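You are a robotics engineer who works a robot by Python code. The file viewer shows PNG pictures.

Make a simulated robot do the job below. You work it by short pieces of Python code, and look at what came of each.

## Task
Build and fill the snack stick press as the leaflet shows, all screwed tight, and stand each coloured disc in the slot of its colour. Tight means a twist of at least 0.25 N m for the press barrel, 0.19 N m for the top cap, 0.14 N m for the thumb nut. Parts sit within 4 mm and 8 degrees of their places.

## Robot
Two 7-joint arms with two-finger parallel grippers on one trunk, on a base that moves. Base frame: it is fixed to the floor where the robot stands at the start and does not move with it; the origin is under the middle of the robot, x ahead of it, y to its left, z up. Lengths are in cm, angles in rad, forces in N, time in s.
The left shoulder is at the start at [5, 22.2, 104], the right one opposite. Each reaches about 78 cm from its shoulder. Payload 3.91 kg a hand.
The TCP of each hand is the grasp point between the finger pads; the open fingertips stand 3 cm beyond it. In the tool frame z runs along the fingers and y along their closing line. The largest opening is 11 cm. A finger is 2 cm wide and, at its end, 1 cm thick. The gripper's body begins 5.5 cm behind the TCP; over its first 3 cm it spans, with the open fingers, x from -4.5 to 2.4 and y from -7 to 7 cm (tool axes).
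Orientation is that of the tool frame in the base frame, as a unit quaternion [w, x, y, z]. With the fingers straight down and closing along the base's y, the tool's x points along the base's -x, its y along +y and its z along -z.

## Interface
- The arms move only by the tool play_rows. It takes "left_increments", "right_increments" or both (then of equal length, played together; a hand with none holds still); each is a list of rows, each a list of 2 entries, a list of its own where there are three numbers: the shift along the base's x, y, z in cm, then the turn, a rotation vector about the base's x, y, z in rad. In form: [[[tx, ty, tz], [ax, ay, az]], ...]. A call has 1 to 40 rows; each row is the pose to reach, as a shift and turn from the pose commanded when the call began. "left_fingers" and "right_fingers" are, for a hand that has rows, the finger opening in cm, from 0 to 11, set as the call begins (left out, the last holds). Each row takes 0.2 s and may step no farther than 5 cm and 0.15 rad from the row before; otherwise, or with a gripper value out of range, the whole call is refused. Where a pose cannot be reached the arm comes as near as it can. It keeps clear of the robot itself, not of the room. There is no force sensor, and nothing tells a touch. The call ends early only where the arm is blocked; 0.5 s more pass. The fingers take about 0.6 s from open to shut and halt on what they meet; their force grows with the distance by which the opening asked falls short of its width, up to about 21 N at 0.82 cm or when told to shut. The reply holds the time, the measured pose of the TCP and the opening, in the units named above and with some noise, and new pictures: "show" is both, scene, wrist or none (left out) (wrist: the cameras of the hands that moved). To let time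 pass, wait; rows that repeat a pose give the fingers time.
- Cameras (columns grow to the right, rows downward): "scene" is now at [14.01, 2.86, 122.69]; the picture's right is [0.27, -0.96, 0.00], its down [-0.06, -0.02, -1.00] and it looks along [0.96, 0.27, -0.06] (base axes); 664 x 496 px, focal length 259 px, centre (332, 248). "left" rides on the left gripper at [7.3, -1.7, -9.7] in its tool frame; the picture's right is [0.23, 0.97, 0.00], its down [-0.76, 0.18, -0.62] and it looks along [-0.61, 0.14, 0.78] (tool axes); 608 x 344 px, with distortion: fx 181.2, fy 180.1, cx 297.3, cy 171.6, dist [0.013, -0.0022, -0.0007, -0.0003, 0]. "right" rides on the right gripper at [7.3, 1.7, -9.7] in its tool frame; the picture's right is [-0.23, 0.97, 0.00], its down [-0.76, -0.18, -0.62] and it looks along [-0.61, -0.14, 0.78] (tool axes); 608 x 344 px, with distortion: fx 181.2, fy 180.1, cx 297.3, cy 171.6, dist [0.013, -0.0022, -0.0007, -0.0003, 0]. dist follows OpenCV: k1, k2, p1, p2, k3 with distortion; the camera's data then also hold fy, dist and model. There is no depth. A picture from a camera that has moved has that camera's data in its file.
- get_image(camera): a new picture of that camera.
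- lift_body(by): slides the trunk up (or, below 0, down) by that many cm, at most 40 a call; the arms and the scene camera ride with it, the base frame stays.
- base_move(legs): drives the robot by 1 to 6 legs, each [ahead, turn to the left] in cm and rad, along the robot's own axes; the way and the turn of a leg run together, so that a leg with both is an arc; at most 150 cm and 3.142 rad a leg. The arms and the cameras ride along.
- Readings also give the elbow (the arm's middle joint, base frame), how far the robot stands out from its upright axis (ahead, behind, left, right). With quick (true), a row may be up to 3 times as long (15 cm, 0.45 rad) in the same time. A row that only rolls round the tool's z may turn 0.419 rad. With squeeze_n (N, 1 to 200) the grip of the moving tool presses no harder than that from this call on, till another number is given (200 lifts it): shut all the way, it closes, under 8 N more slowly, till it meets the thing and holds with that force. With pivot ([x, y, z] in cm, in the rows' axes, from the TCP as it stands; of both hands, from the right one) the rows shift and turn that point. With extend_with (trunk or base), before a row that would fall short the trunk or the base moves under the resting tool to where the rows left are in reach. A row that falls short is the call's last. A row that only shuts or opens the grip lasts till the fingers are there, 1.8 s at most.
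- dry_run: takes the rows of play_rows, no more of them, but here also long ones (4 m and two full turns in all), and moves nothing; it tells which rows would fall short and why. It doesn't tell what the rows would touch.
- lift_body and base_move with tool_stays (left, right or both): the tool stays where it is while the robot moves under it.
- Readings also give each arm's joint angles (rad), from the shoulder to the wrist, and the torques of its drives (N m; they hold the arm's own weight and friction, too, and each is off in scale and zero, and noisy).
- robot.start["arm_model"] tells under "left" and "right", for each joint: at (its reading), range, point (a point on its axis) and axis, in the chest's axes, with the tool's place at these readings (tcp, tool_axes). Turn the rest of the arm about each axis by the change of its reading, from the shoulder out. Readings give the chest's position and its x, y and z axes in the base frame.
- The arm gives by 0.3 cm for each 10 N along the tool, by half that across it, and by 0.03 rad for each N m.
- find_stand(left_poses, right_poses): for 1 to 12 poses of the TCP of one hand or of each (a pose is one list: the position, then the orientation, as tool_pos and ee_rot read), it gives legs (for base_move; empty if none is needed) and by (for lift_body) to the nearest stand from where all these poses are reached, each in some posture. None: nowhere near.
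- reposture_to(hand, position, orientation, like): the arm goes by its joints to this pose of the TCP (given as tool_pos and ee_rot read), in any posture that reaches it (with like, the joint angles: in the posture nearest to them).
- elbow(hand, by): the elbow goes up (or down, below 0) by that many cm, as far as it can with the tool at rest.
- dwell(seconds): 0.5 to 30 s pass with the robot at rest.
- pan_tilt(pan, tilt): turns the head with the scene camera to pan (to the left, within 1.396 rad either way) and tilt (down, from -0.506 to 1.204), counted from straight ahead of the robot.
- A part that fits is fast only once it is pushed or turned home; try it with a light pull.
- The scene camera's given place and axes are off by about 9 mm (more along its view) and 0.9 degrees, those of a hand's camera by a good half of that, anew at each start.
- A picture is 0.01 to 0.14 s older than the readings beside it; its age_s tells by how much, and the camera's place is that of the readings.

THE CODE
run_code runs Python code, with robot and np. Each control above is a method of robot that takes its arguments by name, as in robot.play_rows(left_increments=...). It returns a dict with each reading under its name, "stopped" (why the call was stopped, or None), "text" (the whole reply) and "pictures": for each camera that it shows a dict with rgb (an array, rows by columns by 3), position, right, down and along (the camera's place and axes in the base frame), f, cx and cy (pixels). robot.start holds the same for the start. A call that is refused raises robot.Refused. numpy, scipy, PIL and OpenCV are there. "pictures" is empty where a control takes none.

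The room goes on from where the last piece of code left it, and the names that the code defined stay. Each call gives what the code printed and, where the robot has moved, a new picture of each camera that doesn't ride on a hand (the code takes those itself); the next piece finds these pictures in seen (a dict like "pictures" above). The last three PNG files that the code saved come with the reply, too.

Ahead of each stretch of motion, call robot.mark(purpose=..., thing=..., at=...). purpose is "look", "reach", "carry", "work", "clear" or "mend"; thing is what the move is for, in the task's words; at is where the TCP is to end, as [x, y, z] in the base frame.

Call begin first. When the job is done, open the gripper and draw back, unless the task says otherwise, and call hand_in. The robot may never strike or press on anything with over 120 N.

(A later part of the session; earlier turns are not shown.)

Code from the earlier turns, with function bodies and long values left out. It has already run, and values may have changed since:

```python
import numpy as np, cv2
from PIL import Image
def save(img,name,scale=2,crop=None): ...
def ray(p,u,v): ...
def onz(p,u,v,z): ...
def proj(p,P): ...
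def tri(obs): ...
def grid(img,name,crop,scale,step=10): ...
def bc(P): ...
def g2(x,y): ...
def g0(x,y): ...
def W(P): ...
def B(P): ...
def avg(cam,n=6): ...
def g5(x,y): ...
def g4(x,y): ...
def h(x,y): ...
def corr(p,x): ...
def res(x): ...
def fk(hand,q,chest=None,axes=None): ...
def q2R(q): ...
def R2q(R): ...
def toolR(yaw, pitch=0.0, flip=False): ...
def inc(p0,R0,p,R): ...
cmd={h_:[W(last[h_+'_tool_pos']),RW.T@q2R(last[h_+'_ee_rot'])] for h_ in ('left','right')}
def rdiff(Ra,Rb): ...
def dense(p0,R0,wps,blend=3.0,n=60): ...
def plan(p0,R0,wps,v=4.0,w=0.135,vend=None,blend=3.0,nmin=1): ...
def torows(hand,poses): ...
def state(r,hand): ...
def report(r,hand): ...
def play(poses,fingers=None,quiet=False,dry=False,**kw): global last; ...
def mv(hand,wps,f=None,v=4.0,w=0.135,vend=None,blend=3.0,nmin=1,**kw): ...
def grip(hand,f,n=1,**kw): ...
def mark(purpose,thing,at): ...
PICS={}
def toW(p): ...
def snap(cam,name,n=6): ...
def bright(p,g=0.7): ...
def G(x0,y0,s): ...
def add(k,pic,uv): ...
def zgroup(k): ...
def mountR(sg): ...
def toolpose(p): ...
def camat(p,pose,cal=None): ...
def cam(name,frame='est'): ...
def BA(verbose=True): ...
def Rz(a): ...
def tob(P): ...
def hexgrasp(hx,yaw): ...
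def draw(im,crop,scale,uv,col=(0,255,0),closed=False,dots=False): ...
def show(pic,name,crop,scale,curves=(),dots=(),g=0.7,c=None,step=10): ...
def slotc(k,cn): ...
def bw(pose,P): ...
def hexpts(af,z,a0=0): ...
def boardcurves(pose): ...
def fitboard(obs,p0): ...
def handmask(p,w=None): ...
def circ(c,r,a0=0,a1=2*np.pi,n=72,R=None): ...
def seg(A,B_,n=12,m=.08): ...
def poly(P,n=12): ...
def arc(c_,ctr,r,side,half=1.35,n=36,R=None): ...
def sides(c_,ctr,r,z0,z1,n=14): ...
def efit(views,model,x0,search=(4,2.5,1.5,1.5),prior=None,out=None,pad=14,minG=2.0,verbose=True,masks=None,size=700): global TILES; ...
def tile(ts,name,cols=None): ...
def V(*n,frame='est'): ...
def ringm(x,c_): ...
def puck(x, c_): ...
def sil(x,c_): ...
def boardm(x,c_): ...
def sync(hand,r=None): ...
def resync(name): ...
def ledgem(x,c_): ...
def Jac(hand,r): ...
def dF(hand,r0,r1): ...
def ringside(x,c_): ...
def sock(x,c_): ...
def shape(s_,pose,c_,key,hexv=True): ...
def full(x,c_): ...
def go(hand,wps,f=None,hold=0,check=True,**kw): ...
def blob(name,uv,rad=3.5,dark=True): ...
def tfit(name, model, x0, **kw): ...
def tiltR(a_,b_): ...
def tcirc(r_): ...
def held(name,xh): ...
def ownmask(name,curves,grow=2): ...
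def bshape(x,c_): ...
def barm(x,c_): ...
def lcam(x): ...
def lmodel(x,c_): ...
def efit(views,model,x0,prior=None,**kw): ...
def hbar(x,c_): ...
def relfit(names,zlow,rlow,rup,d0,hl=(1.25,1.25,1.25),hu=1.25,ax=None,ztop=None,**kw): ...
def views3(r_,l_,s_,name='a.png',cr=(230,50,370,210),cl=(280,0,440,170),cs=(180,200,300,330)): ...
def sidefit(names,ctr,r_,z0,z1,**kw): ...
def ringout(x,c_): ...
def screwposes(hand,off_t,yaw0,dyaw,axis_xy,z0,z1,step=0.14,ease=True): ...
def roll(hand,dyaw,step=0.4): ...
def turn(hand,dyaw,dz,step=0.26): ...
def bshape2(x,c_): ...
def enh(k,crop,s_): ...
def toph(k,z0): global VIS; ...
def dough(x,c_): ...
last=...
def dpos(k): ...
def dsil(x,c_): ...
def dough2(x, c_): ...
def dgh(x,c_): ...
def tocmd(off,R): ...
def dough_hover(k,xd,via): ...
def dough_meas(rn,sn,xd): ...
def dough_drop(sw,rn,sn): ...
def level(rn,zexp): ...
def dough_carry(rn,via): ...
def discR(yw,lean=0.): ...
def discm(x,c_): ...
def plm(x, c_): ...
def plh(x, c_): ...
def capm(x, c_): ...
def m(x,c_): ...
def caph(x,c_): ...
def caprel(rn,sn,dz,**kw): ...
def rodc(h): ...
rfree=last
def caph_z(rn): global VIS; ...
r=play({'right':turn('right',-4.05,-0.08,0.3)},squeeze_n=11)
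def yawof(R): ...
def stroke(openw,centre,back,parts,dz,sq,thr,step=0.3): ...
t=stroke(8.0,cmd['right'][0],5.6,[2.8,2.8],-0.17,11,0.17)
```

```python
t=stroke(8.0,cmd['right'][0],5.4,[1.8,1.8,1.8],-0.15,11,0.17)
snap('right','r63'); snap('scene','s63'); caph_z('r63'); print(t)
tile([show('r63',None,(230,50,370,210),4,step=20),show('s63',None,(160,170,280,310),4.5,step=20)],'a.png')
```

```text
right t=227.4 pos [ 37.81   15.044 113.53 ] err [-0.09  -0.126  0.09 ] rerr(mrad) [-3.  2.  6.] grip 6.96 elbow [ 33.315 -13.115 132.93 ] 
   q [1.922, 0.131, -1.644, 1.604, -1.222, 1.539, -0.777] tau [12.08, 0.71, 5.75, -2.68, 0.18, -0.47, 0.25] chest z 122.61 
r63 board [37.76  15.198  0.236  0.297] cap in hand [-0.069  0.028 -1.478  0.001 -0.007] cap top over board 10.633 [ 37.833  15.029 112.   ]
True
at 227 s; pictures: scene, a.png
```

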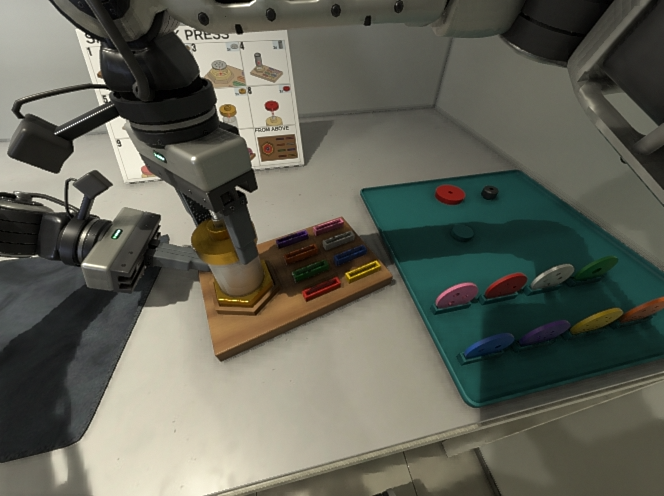

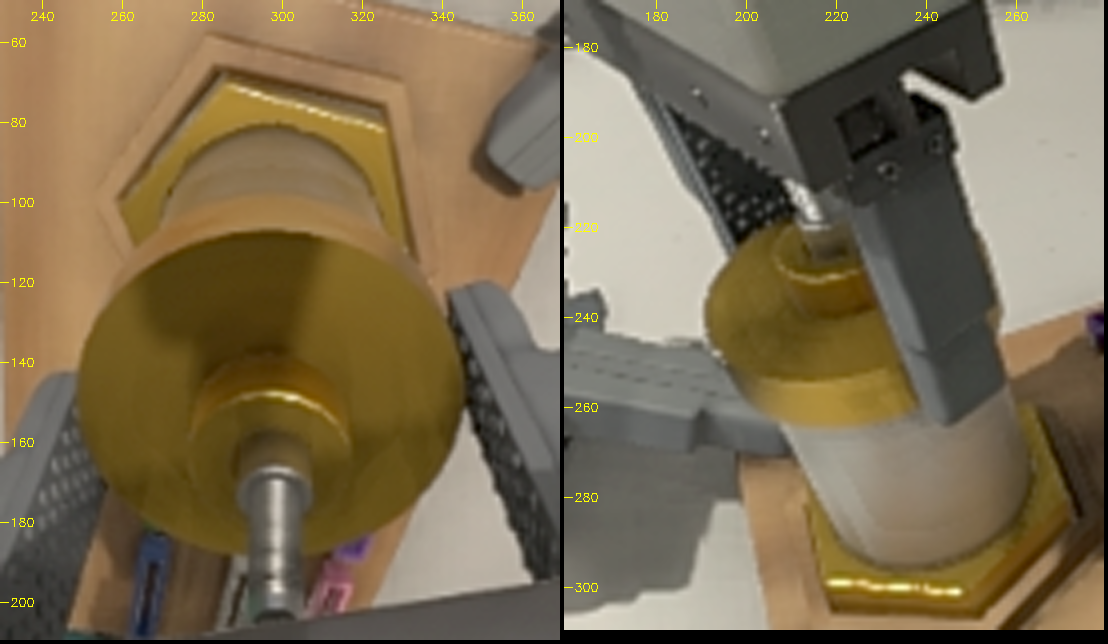

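```python
p,R=cmd['right']
r=play({'right':[(p,R)]+[(p,Rz(-a_)@R) for a_ in (0.08,0.17,0.23)]},{'right':0},squeeze_n=16)
if r['right_joint torques'][6]<0.38:
    p,R=cmd['right']; r=play({'right':[(p,Rz(-a_)@R) for a_ in (0.08,0.15)]})
snap('right','r64'); snap('scene','s64'); caph_z('r64')
T=[show('r64',None,(230,50,370,210),4,step=20),show('s64',None,(160,170,280,310),4.5,step=20)]
def hanm(x,c_): return [circ(x[:3],x[3]),arc(c_,[x[0],x[1],x[2]-x[4]],x[3],'near',1.2),circ(x[:3],x[5],n=24)]
HAN=efit(V('s64','S5','S4','r1'),hanm,[53.4,-27.2,100.6,2.92,1.1,.42],size=330,search=(2,1.5,1.2)); T2=TILES[:2]
efit(V('r20'),hanm,HAN,prior=lambda x:(x[2]-HAN[2])/.02,size=420,search=(5,3,1.5,1.2)); T2+=TILES
tile(T,'a.png'); tile(T2+[show('r20',None,(328,72,372,116),10,g=.45),show('s64',None,(476,180,504,206),14,g=.45),show('S5',None,(390,205,416,230),14,g=.45)],'b.png',3)
```

```text
right t=228.6 pos [ 37.81   15.044 113.52 ] err [-0.09  -0.126  0.08 ] rerr(mrad) [-3. -0. 11.] grip 6.98 elbow [ 33.145 -13.424 133.3  ] 
   q [1.937, 0.131, -1.662, 1.607, -1.208, 1.524, -0.557] tau [12.08, 1.94, 5.33, -1.94, 0.46, -0.03, 0.35] chest z 122.61 
right t=229.3 pos [ 37.79   15.074 113.54 ] err [-0.11  -0.096  0.1  ] rerr(mrad) [ 1. -1. 20.] grip 6.97 elbow [ 33.016 -13.371 133.4  ] 
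   q [1.948, 0.131, -1.672, 1.609, -1.201, 1.511, -0.417] tau [12.18, 2.12, 4.96, -3.3, 0.13, 0.19, 0.57] chest z 122.61 
r64 board [37.816 15.237  0.233  0.337] cap in hand [-0.112  0.012 -1.5   -0.005  0.   ] cap top over board 10.577 [ 37.864  15.045 111.983]
fit [ 53.455 -27.224 100.546   2.954   1.015   0.405] sd [0.045 0.035 0.042 0.023 0.037 0.03 ] n [132, 132, 131, 75] med px 0.21
fit [ 53.473 -27.469 100.546   2.896   1.076   0.42 ] sd [0.022 0.022 0.04  0.012 0.071 0.018] n [124] med px 0.0
at 229 s; pictures: scene, a.png, b.png
```

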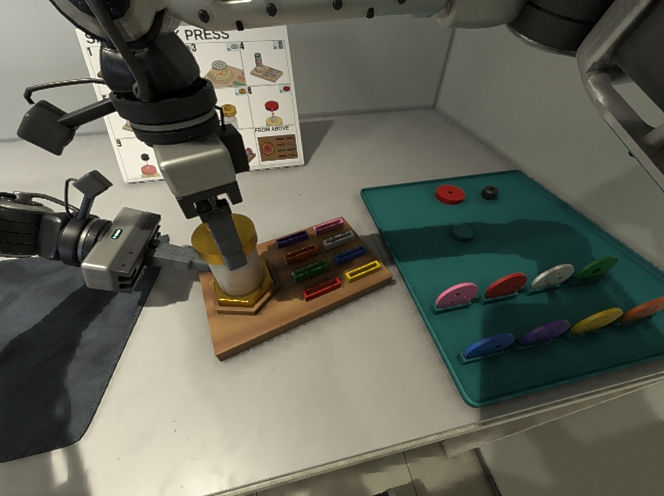

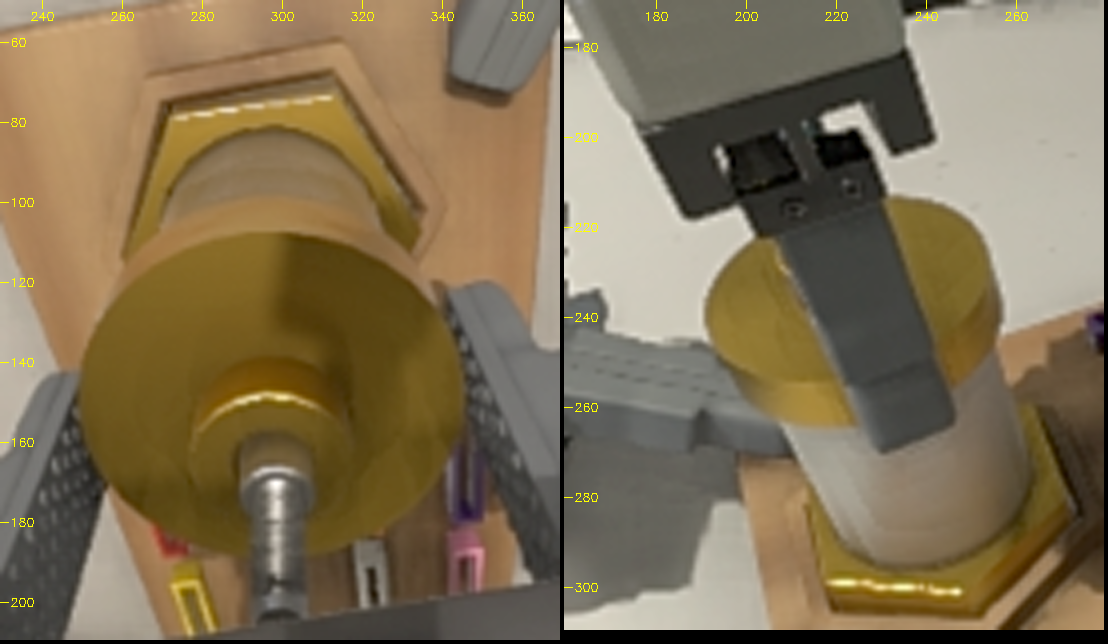

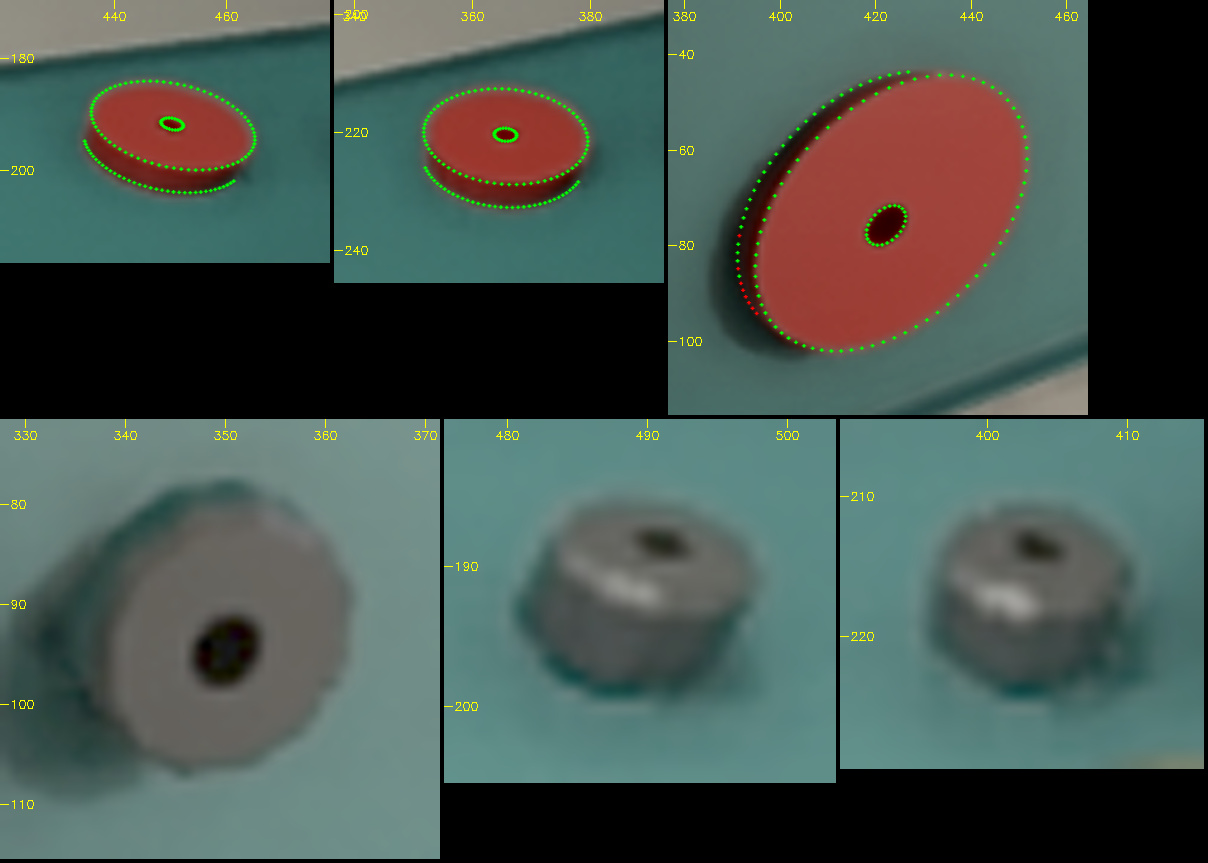

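```python
p,R=cmd['right']
mark('clear','top cap',p+[0,0,5])
play({'right':[(p,Rz(0.02)@R)]},{'right':7.9},quiet=True)
go('right',[(p+[0,0,5.0],toolR(-1.5))],v=3,quiet=True)
snap('right','r65'); snap('scene','s65')
Rh=toolR(-2.4); phn=np.array([53.47,-27.35,102.5])
mark('reach','red handle',phn)
go('right',[(p+[2,-7,5.5],toolR(-1.7),4),(phn+[-1,2,7],toolR(-2.35),4),(phn,Rh)],v=4.4,vend=.15)
snap('right','r66'); snap('scene','s66')
HAN=tfit('r66',hanm,[0,0,-2.1,2.9,1.1,.42],prior=lambda x:(x[2]-x[4]+cam('r66')['tool'][0][2]-99.43)/.05,search=(4,2.5,1.5,1.2),size=600); T=list(TILES)
tile(T+[show('r65',None,(250,70,350,180),5.5,step=20),show('s66',None,(180,180,270,280),6,step=20)],'a.png')
```

```text
right t=234.7 pos [ 53.681 -27.342 102.43 ] err [ 0.211  0.008 -0.07 ] rerr(mrad) [2. 0. 5.] grip 7.84 elbow [ 25.91  -33.132 125.86 ] 
   q [1.752, 0.88, -1.939, 1.175, -1.374, 1.408, -0.473] tau [12.19, -1.81, 4.92, -1.68, -0.02, -0.14, -0.03] chest z 122.86 
fit [-0.096  0.231 -1.951  2.871  1.069  0.431] sd [0.063 0.02  0.104 0.03  0.05  0.014] n [127] med px 0.0
at 235 s; pictures: scene, a.png
```

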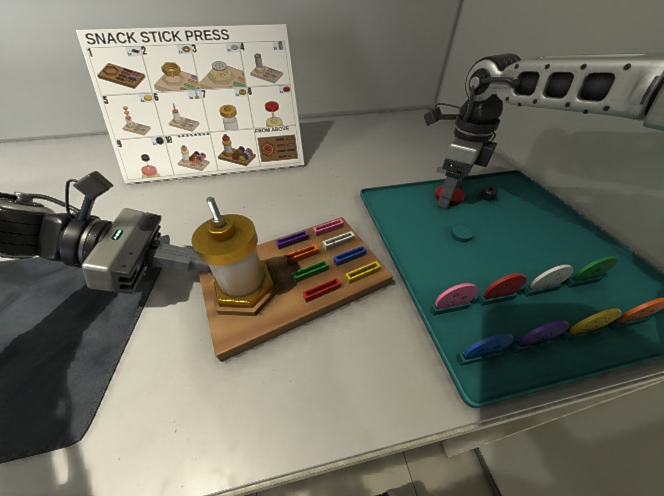

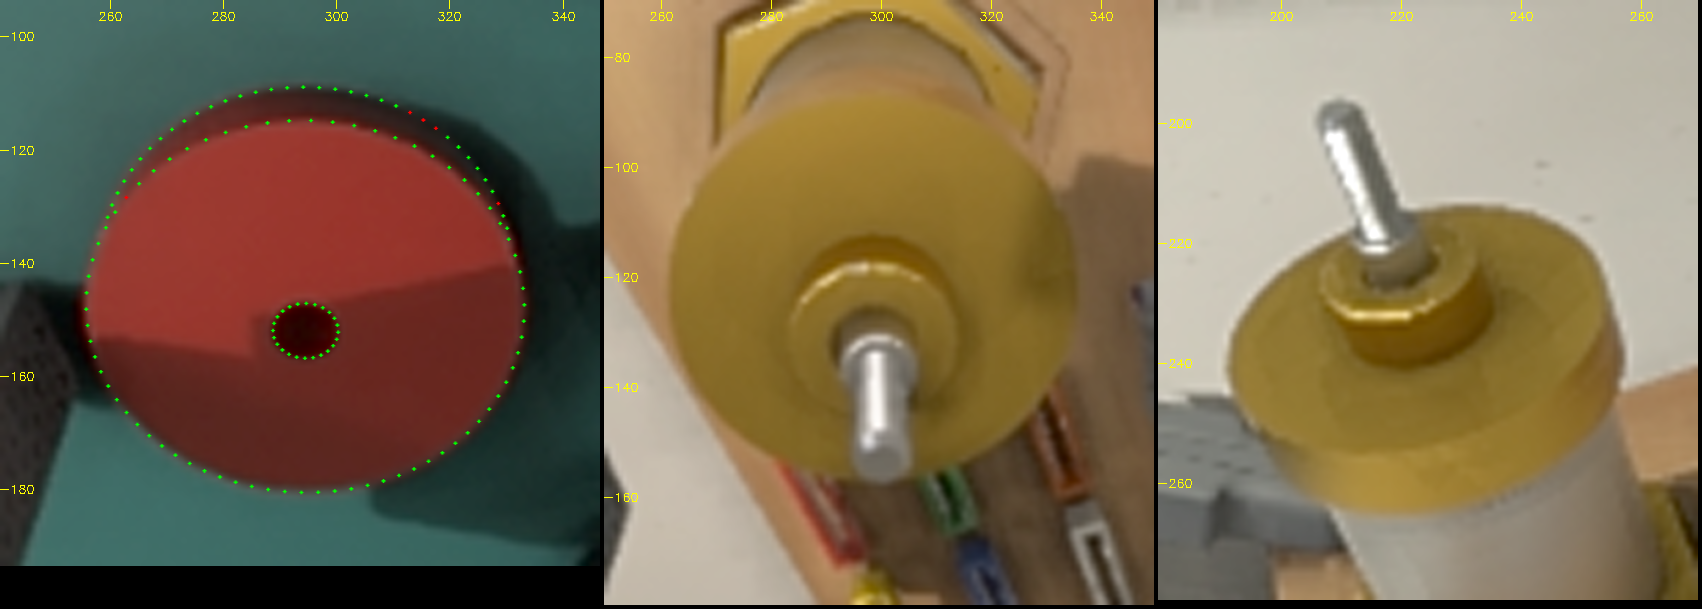

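```python
ZC=111.98
views=V('r65','s66')
for i,(k,c_) in enumerate(views): c_['i']=i
def capedges(c_,c0_):
    return [arc(c_,c0_,3.478,'far',1.5),arc(c_,c0_,3.478,'near',1.5),arc(c_,c0_-[0,0,1.61],3.478,'near',1.1)]
def m(x,c_):
    i=c_['i']; c0_=np.array([x[4+2*i],x[5+2*i],ZC]); tip=c0_+x[:3]
    return capedges(c_,c0_)+[sides(c_,tip,x[3],tip[2]-1.3,tip[2]-.25,14),arc(c_,tip-[0,0,.1],x[3]-.02,'far',1.3,14)]
ROD=efit(views,m,[0.1,0,4.7,.39,37.9,15.15,37.88,15.1],search=(2,1.5,1.2),size=700,out='a.png')
r=grip('right',0,squeeze_n=200); snap('right','r67')
RH=r['right_gripper_width']/2+.02
def hanh(x,c_):
    R=tiltR(x[3],x[4]); c0_=np.array(x[:3]); return [circ(c0_,2.88,R=R),arc(c_,c0_-1.08*R[:,2],2.88,'near',1.0,R=R),circ(c0_,.43,n=24,R=R)]
xh=tfit('r67',hanh,[-.1,0,-1.95,0,0],search=(3,2,1.5,1.2))
```

```text
fit [ 0.122 -0.017  4.776  0.343 37.881 15.079 37.947 15.056] sd [0.024 0.02  0.032 0.012 0.015 0.013 0.018 0.018] n [140, 148] med px 0.15
right t=235.8 pos [ 53.644 -27.327 102.42 ] err [ 0.174  0.023 -0.08 ] rerr(mrad) [0. 0. 5.] grip 5.68 elbow [ 25.737 -32.921 125.86 ] 
   q [1.752, 0.883, -1.939, 1.18, -1.375, 1.407, -0.469] tau [12.18, -1.9, 4.86, -1.54, 0.06, 0.0, -0.02] chest z 122.86 
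fit [-0.135  0.018 -1.951 -0.027  0.003] sd [0.023 0.013 0.048 0.013 0.012] n [105] med px 0.09
at 236 s; pictures: scene, a.png
```

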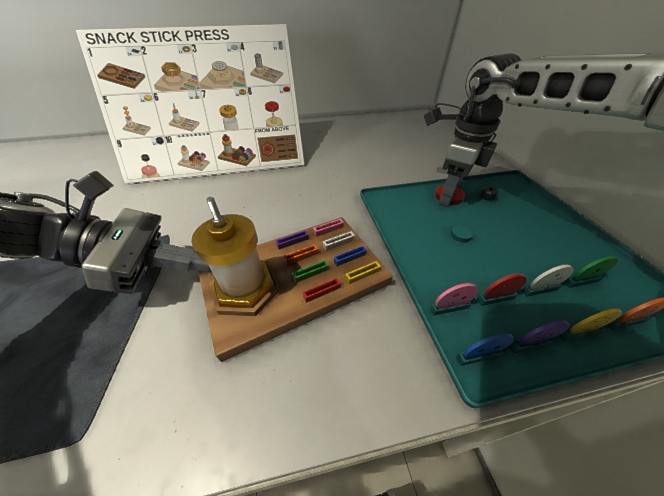

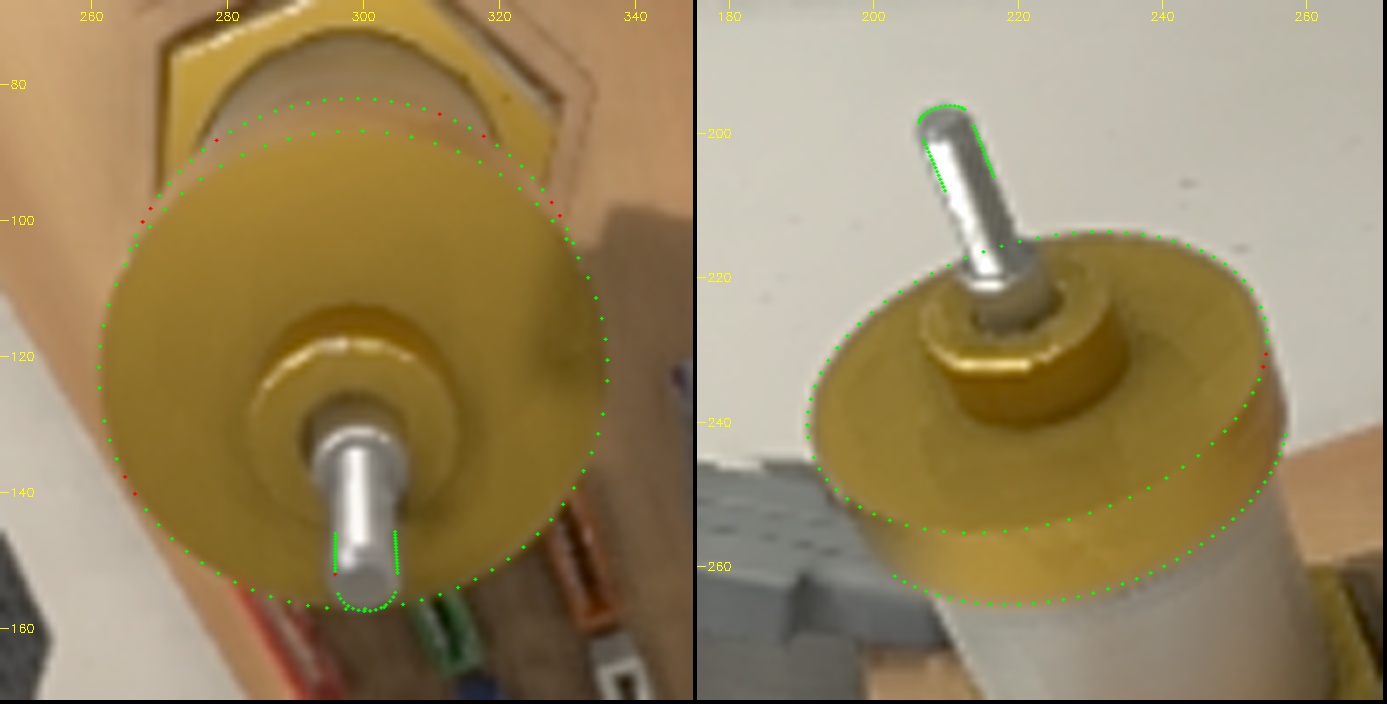

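```python
import inspect
snap('scene','s68'); snap('right','r68'); snap('left','l68')
Image.fromarray(cv2.resize(bright(PICS['s68'],.8),None,fx=2,fy=2,interpolation=cv2.INTER_CUBIC)).save('a.png')
tile([cv2.resize(bright(PICS[k],.8),None,fx=2,fy=2,interpolation=cv2.INTER_CUBIC) for k in ('r68','l68')],'b.png',1)
print(last['text'])
```

```text
time_s: 235.8
left_tool_pos: [78.68, 56.16, 103.49]
left_ee_rot: [0.325, 0.668, -0.515, 0.427]
left_gripper_width: 0.02
left_joint angles: [-1.147, 2.498, 0.497, 1.632, 0.405, 0.932, -2.241]
left_joint torques: [8.55, 1.93, 1.45, -1.32, -0.57, -0.58, 0.02]
left_elbow: [53.21, 75.49, 131.07]
right_tool_pos: [107.24, 13.94, 102.42]
right_ee_rot: [0.0, 0.843, 0.538, 0.0]
right_gripper_width: 5.68
right_joint angles: [1.752, 0.883, -1.939, 1.18, -1.375, 1.407, -0.469]
right_joint torques: [12.18, -1.9, 4.86, -1.54, 0.06, 0.0, -0.02]
right_elbow: [83.54, -1.82, 125.86]
right joints allow a turn about the tool's z of: [3.491, -2.443]
trunk travel left (down, up): [-47.0, 1.3]
robot x, y, heading: [43.08, 28.38, 0.405]
stands out: [62.3, 29.3, 46.6, 50.7]
chest position: [43.11, 28.48, 122.86]
chest axes: [[0.9189, 0.3944, 0.0007], [-0.3944, 0.9189, 0.0001], [-0.0006, -0.0004, 1.0]]
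head pan, tilt: [-0.25, 0.798]
at 236 s; pictures: a.png, b.png
```

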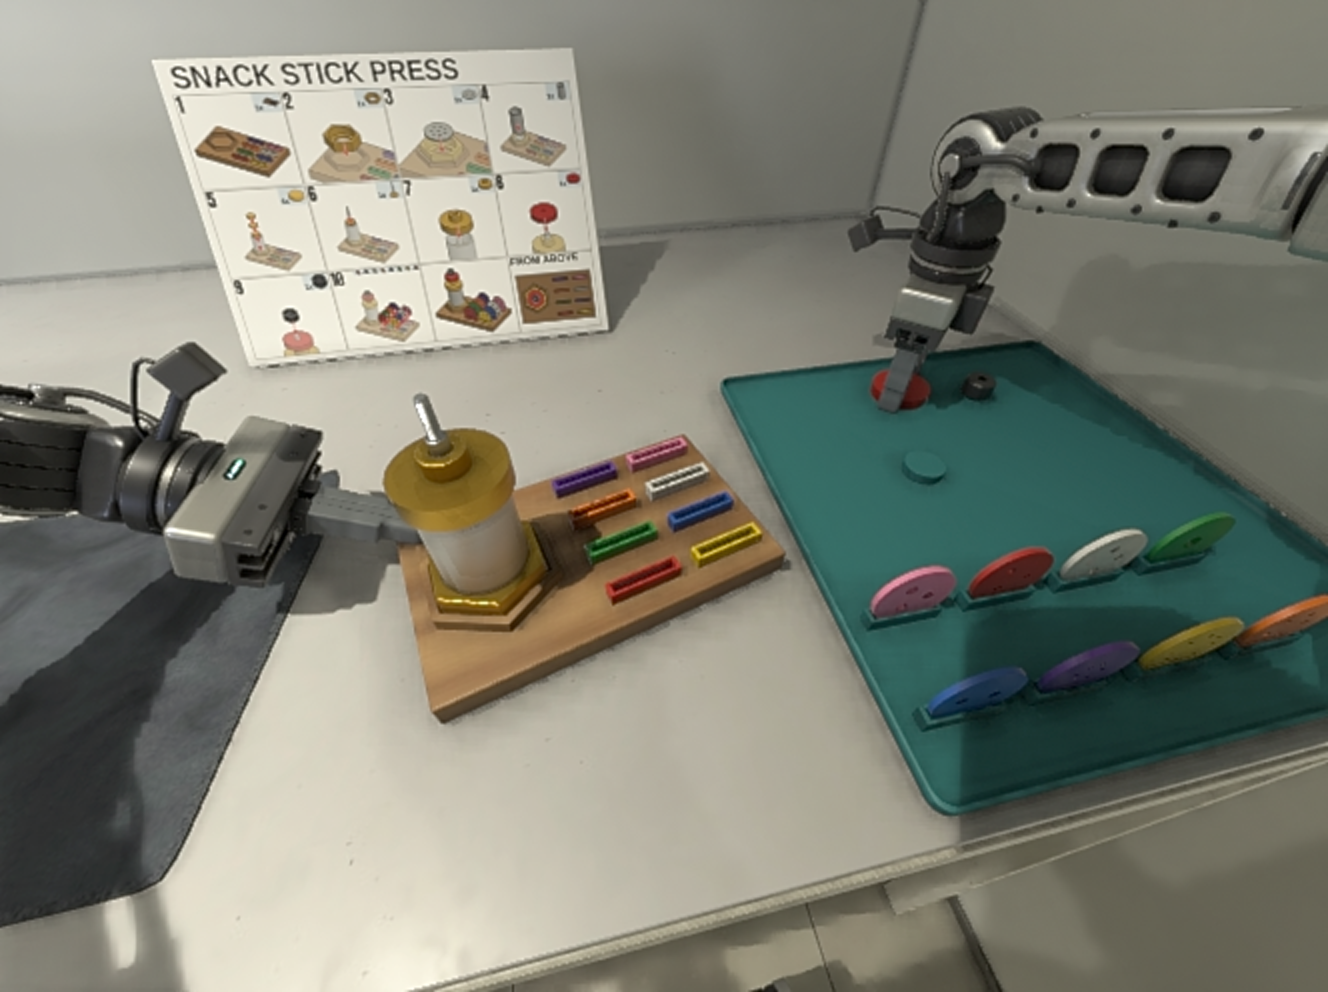

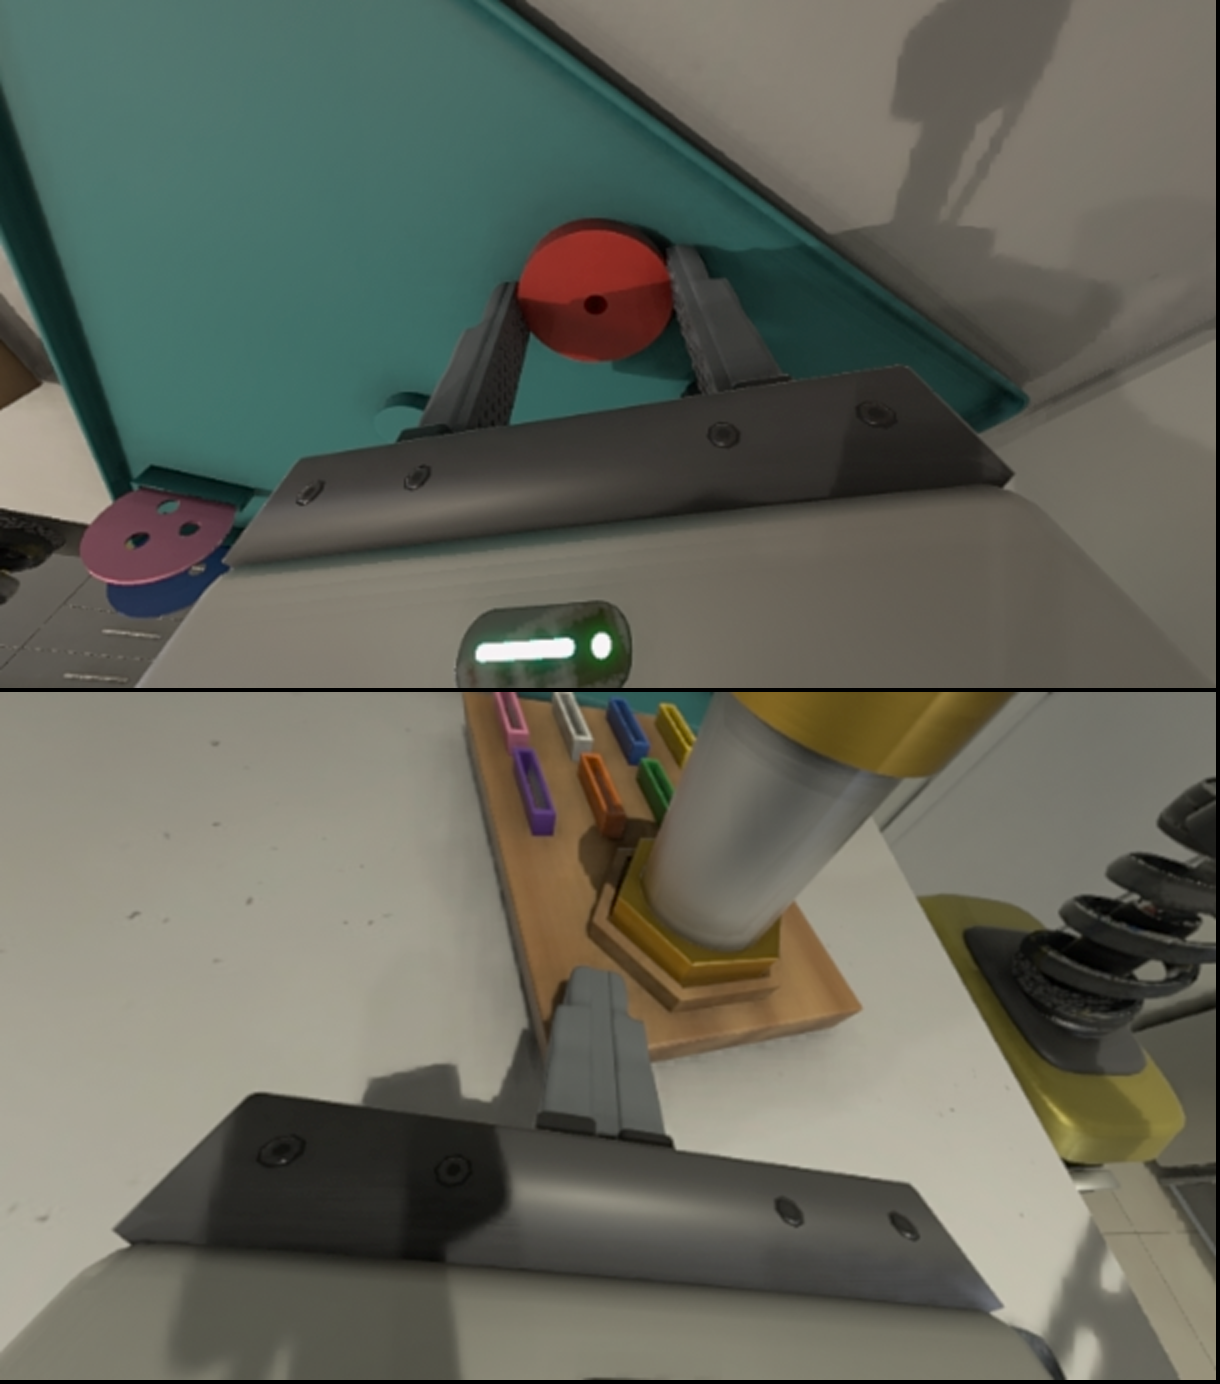

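```python
print(xh)
tip=np.array([38.0,15.08,116.75])
off=tocmd([xh[0],xh[1],0],Rh)
tgt=np.array([tip[0]-off[0],tip[1]-off[1],tip[2]+3.03+0.8])
mark('carry','red handle',[tgt[0],tgt[1],117.2])
p0=cmd['right'][0].copy()
r=go('right',[(p0+[0,0,6],Rh,4.),(np.array([41.5,5.0,122.5]),Rh,5.),(tgt+[0,0,1.5],Rh,1.2),(tgt,Rh)],vend=.2)
rH0=r
snap('scene','s69'); snap('right','r69')
Image.fromarray(cv2.resize(bright(PICS['s69'],.8),None,fx=2,fy=2,interpolation=cv2.INTER_CUBIC)).save('a.png')
Image.fromarray(cv2.resize(bright(PICS['r69'],.8),None,fx=2,fy=2,interpolation=cv2.INTER_CUBIC)).save('b.png')
```

```text
[-0.135  0.018 -1.951 -0.027  0.003]
right t=239.7 pos [ 38.103  15.205 120.39 ] err [-0.008  0.047 -0.19 ] rerr(mrad) [0. 0. 5.] grip 5.68 elbow [ 30.334 -12.531 138.12 ] 
   q [2.122, 0.11, -1.682, 1.492, -1.021, 1.574, 0.623] tau [10.98, 3.12, 4.71, -3.15, -0.14, -0.09, 0.03] chest z 122.84
at 240 s; pictures: scene, a.png, b.png
```

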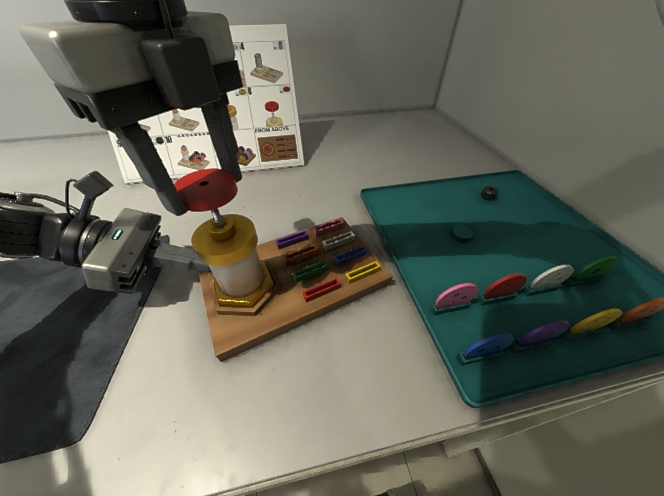

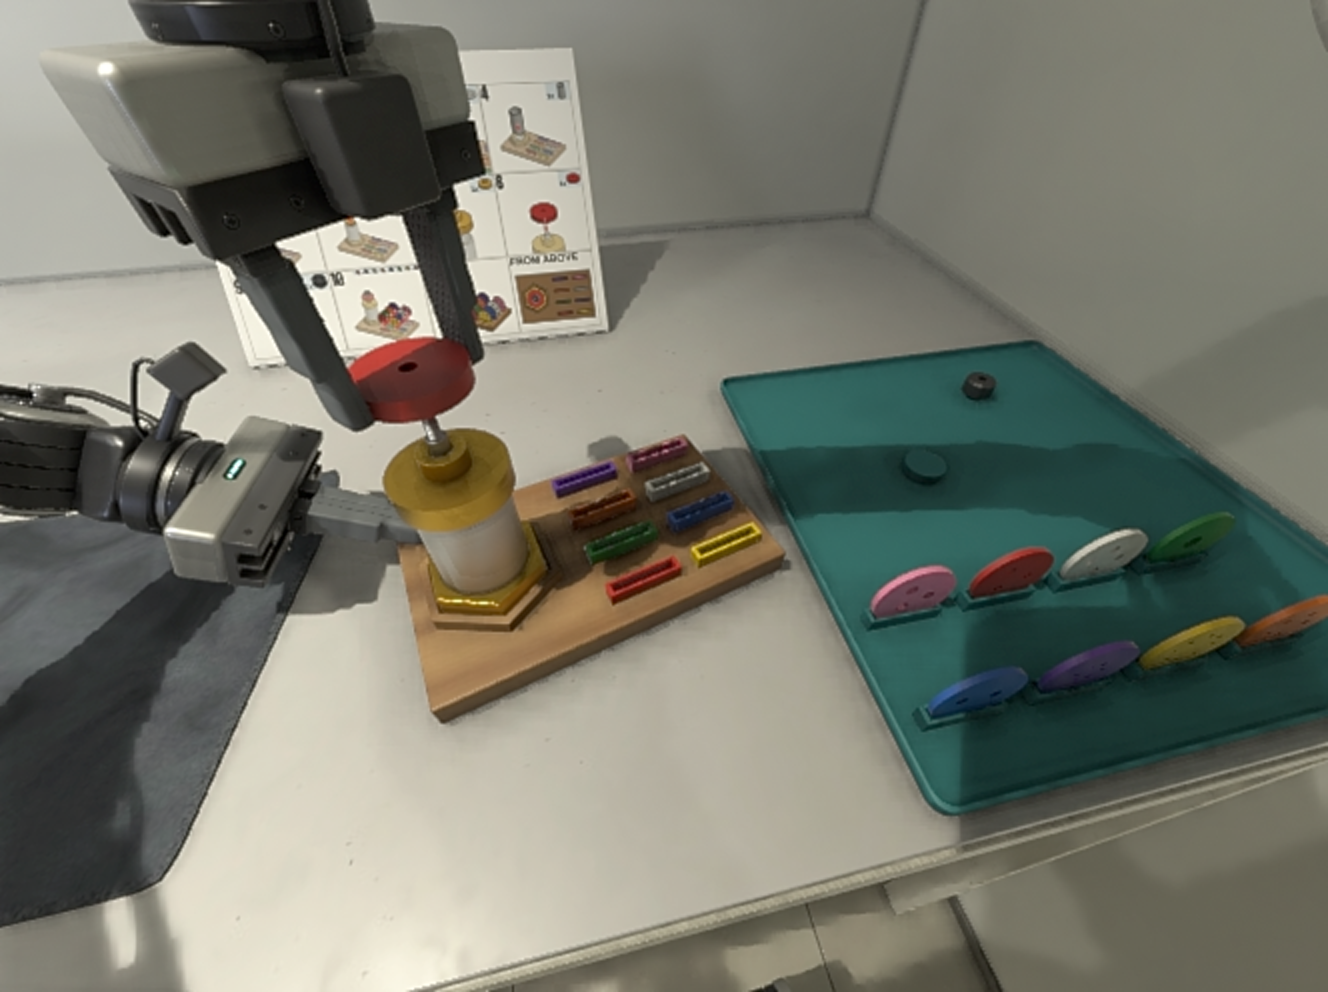

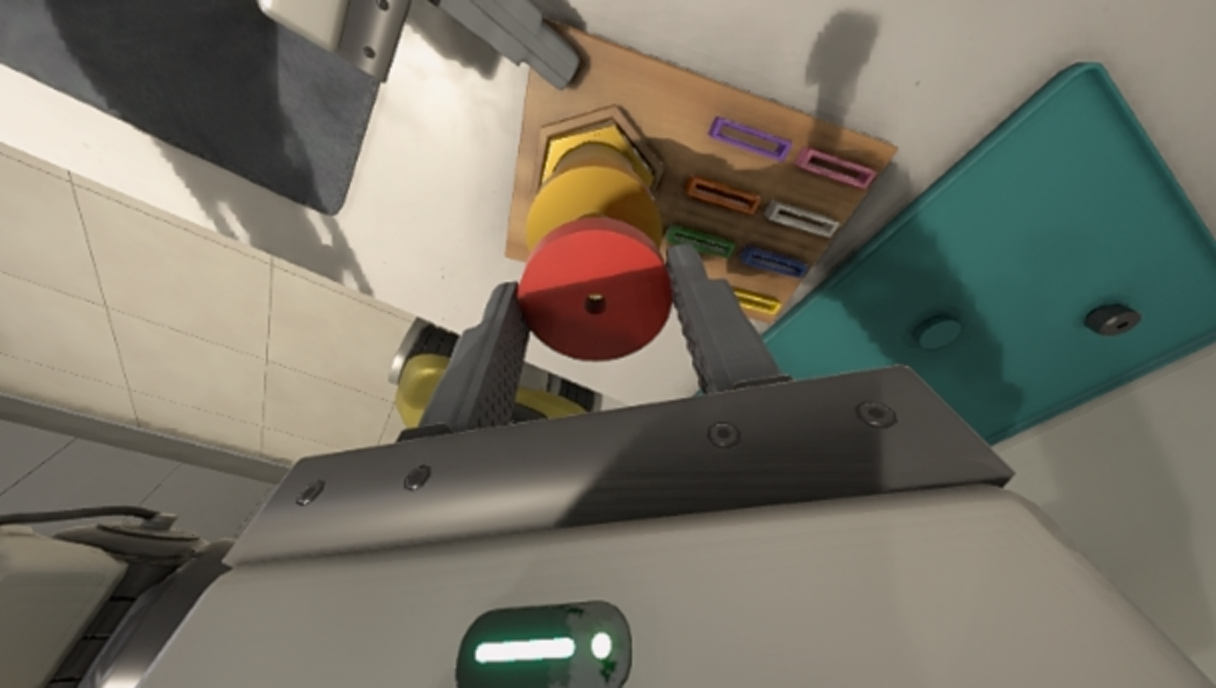

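```python
np.set_printoptions(precision=3,suppress=True)
xh=tfit('r69',hanh,xh,prior=lambda x:[(x[3])/.05,(x[4])/.05]); T1=TILES[0]
print('held',held('r69',xh))
def ownred(name,dil=2):
    im=PICS[name]['rgb'].astype(float); m=(im[...,0]>1.9*im[...,1])&(im[...,0]>40)
    return cv2.dilate(m.astype(np.uint8),np.ones((2*dil+1,2*dil+1),np.uint8))
# cap in wrist
def capw(x,c_): 
    c0_=np.array(x[:3]); return [arc(c_,c0_-[0,0,0.0],3.478,'near',1.9),arc(c_,c0_-[0,0,1.61],3.478,'near',1.0)]
xc_w=efit(V('r69'),capw,[37.88,15.1,111.98],prior=lambda x:[(x[2]-111.98)/.05],masks=[ownred('r69')]); T2=TILES[0]
xc_s=efit(V('s69'),lambda x,c_:capedges(c_,np.array(x[:3])),[37.88,15.1,111.98],prior=lambda x:[(x[2]-111.98)/.02]); T3=TILES[0]
h0=held('r69',xh)
xh_s=efit(V('s69'),lambda x,c_:[arc(c_,x[:3],2.88,'far',1.2),arc(c_,x[:3],2.88,'near',1.0),arc(c_,np.array(x[:3])-[0,0,1.08],2.88,'near',0.9),circ(x[:3],.43,n=24)],h0,prior=lambda x:[(x[2]-h0[2])/.1]); T4=TILES[0]
tile([T1,T2,T3,T4],'a.png',2)
print('wrist: handle-cap',h0-xc_w,' head: handle-cap',xh_s-xc_s)
print('cam',cam('s69')['position'],cam('r69')['position'])
a=show('s68',None,(190,185,250,245),12,dots=[np.array([tip])]); b=show('s69',None,(170,160,250,240),9,dots=[np.array([tip,xh_s,xh_s-[0,0,1.08]])]); tile([a,b],'b.png')
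```

```text
fit [-0.122  0.008 -1.945 -0.003 -0.017] sd [0.025 0.016 0.055 0.015 0.011] n [106] med px 0.01
held [ 38.033  15.127 118.451]
fit [ 37.85   15.112 111.981] sd [0.022 0.021 0.087] n [57] med px 0.0
fit [ 37.953  15.061 111.963] sd [0.042 0.022 0.036] n [105] med px 0.01
fit [ 37.878  14.981 118.459] sd [0.122 0.039 0.073] n [128] med px 0.0
wrist: handle-cap [0.182 0.015 6.47 ]  head: handle-cap [-0.075 -0.08   6.496]
cam [ 13.871   8.096 132.047] [ 44.427  18.759 129.936]
at 240 s; pictures: a.png, b.png
```

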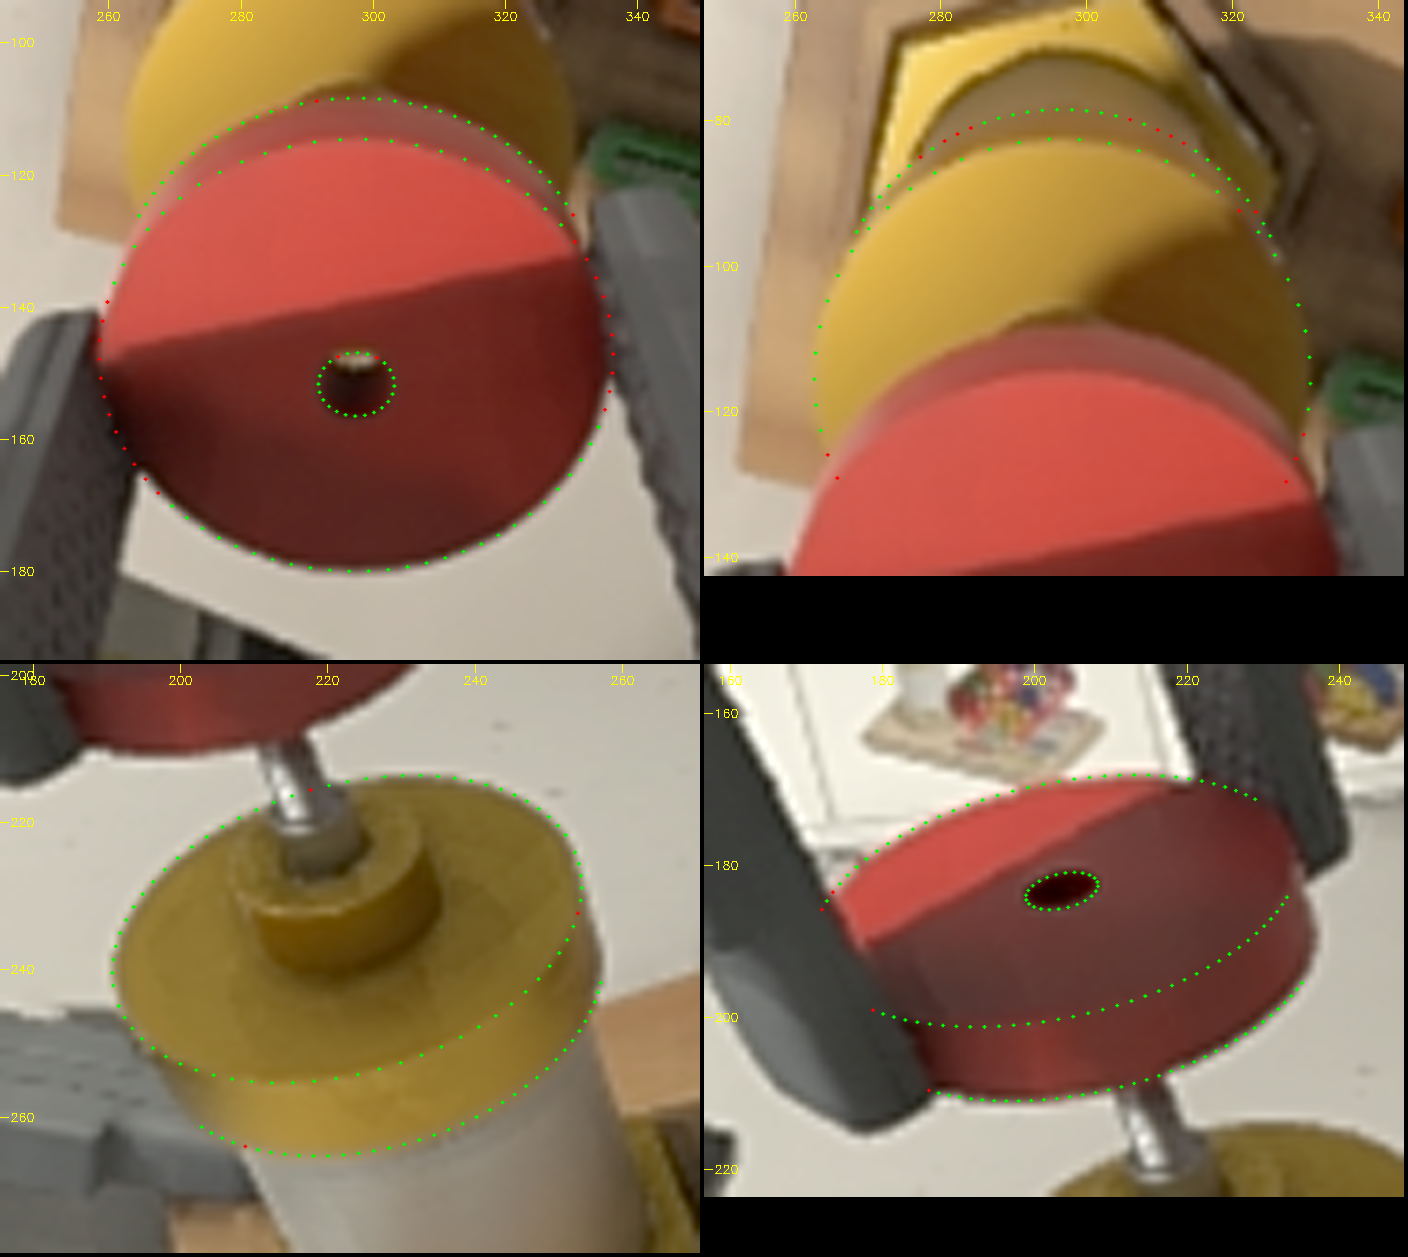

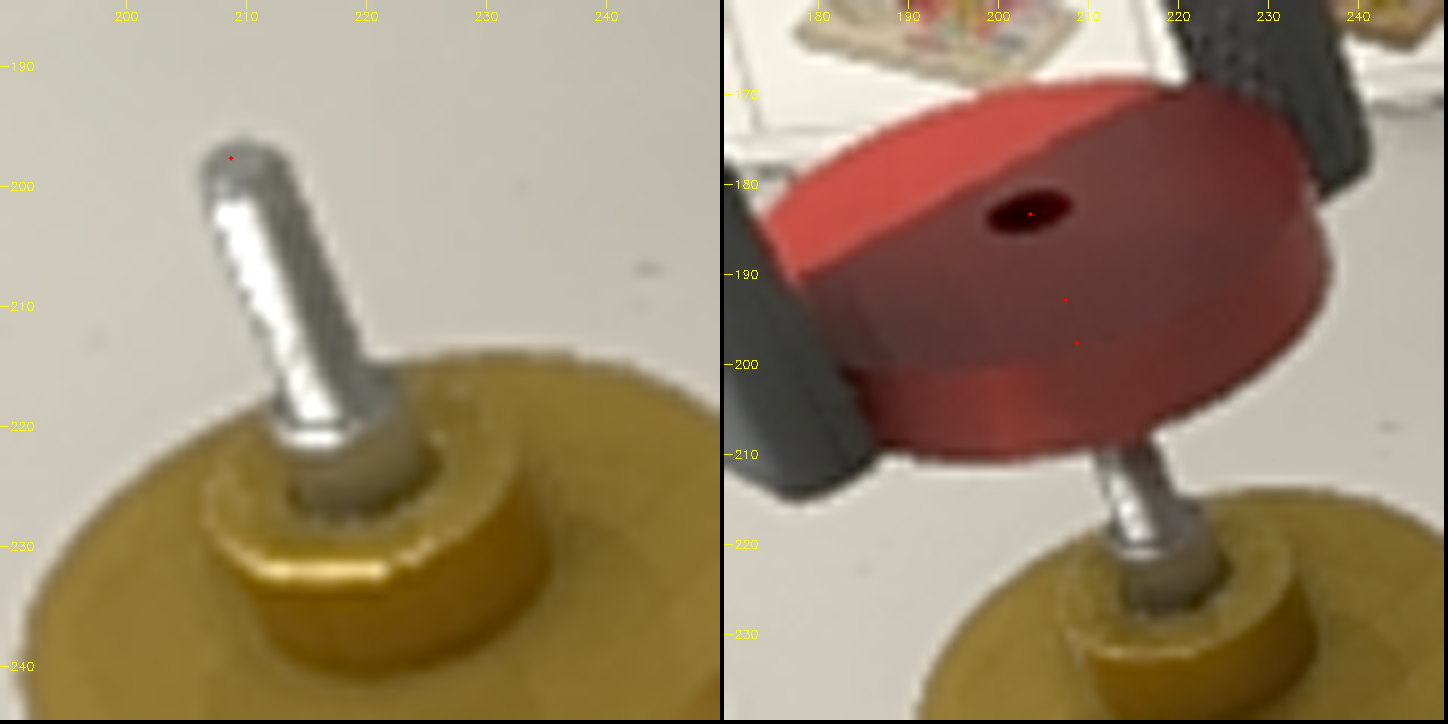

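```python
p0=cmd['right'][0].copy()
r=go('right',[(np.array([p0[0]-.02,p0[1]-.01,119.25]),Rh)],v=.5)
dF('right',rH0,r); rH1=r
snap('scene','s70'); snap('right','r70')
a=show('r70',None,(250,100,345,190),8); b=show('s70',None,(170,170,260,260),8); tile([a,b],'a.png')
```

```text
right t=240.8 pos [ 38.005  15.018 119.27 ] err [-0.086 -0.13   0.02 ] rerr(mrad) [ 2. -2.  5.] grip 5.68 elbow [ 30.735 -12.792 138.49 ] 
   q [2.121, 0.115, -1.71, 1.52, -1.023, 1.538, 0.628] tau [11.03, 3.08, 4.77, -3.32, -0.06, -0.04, 0.01] chest z 122.88 
   force by hand (N) [ 0.  -0.1  0.5] torque [-0.02  0.08  0.02]
at 241 s; pictures: scene, a.png
```

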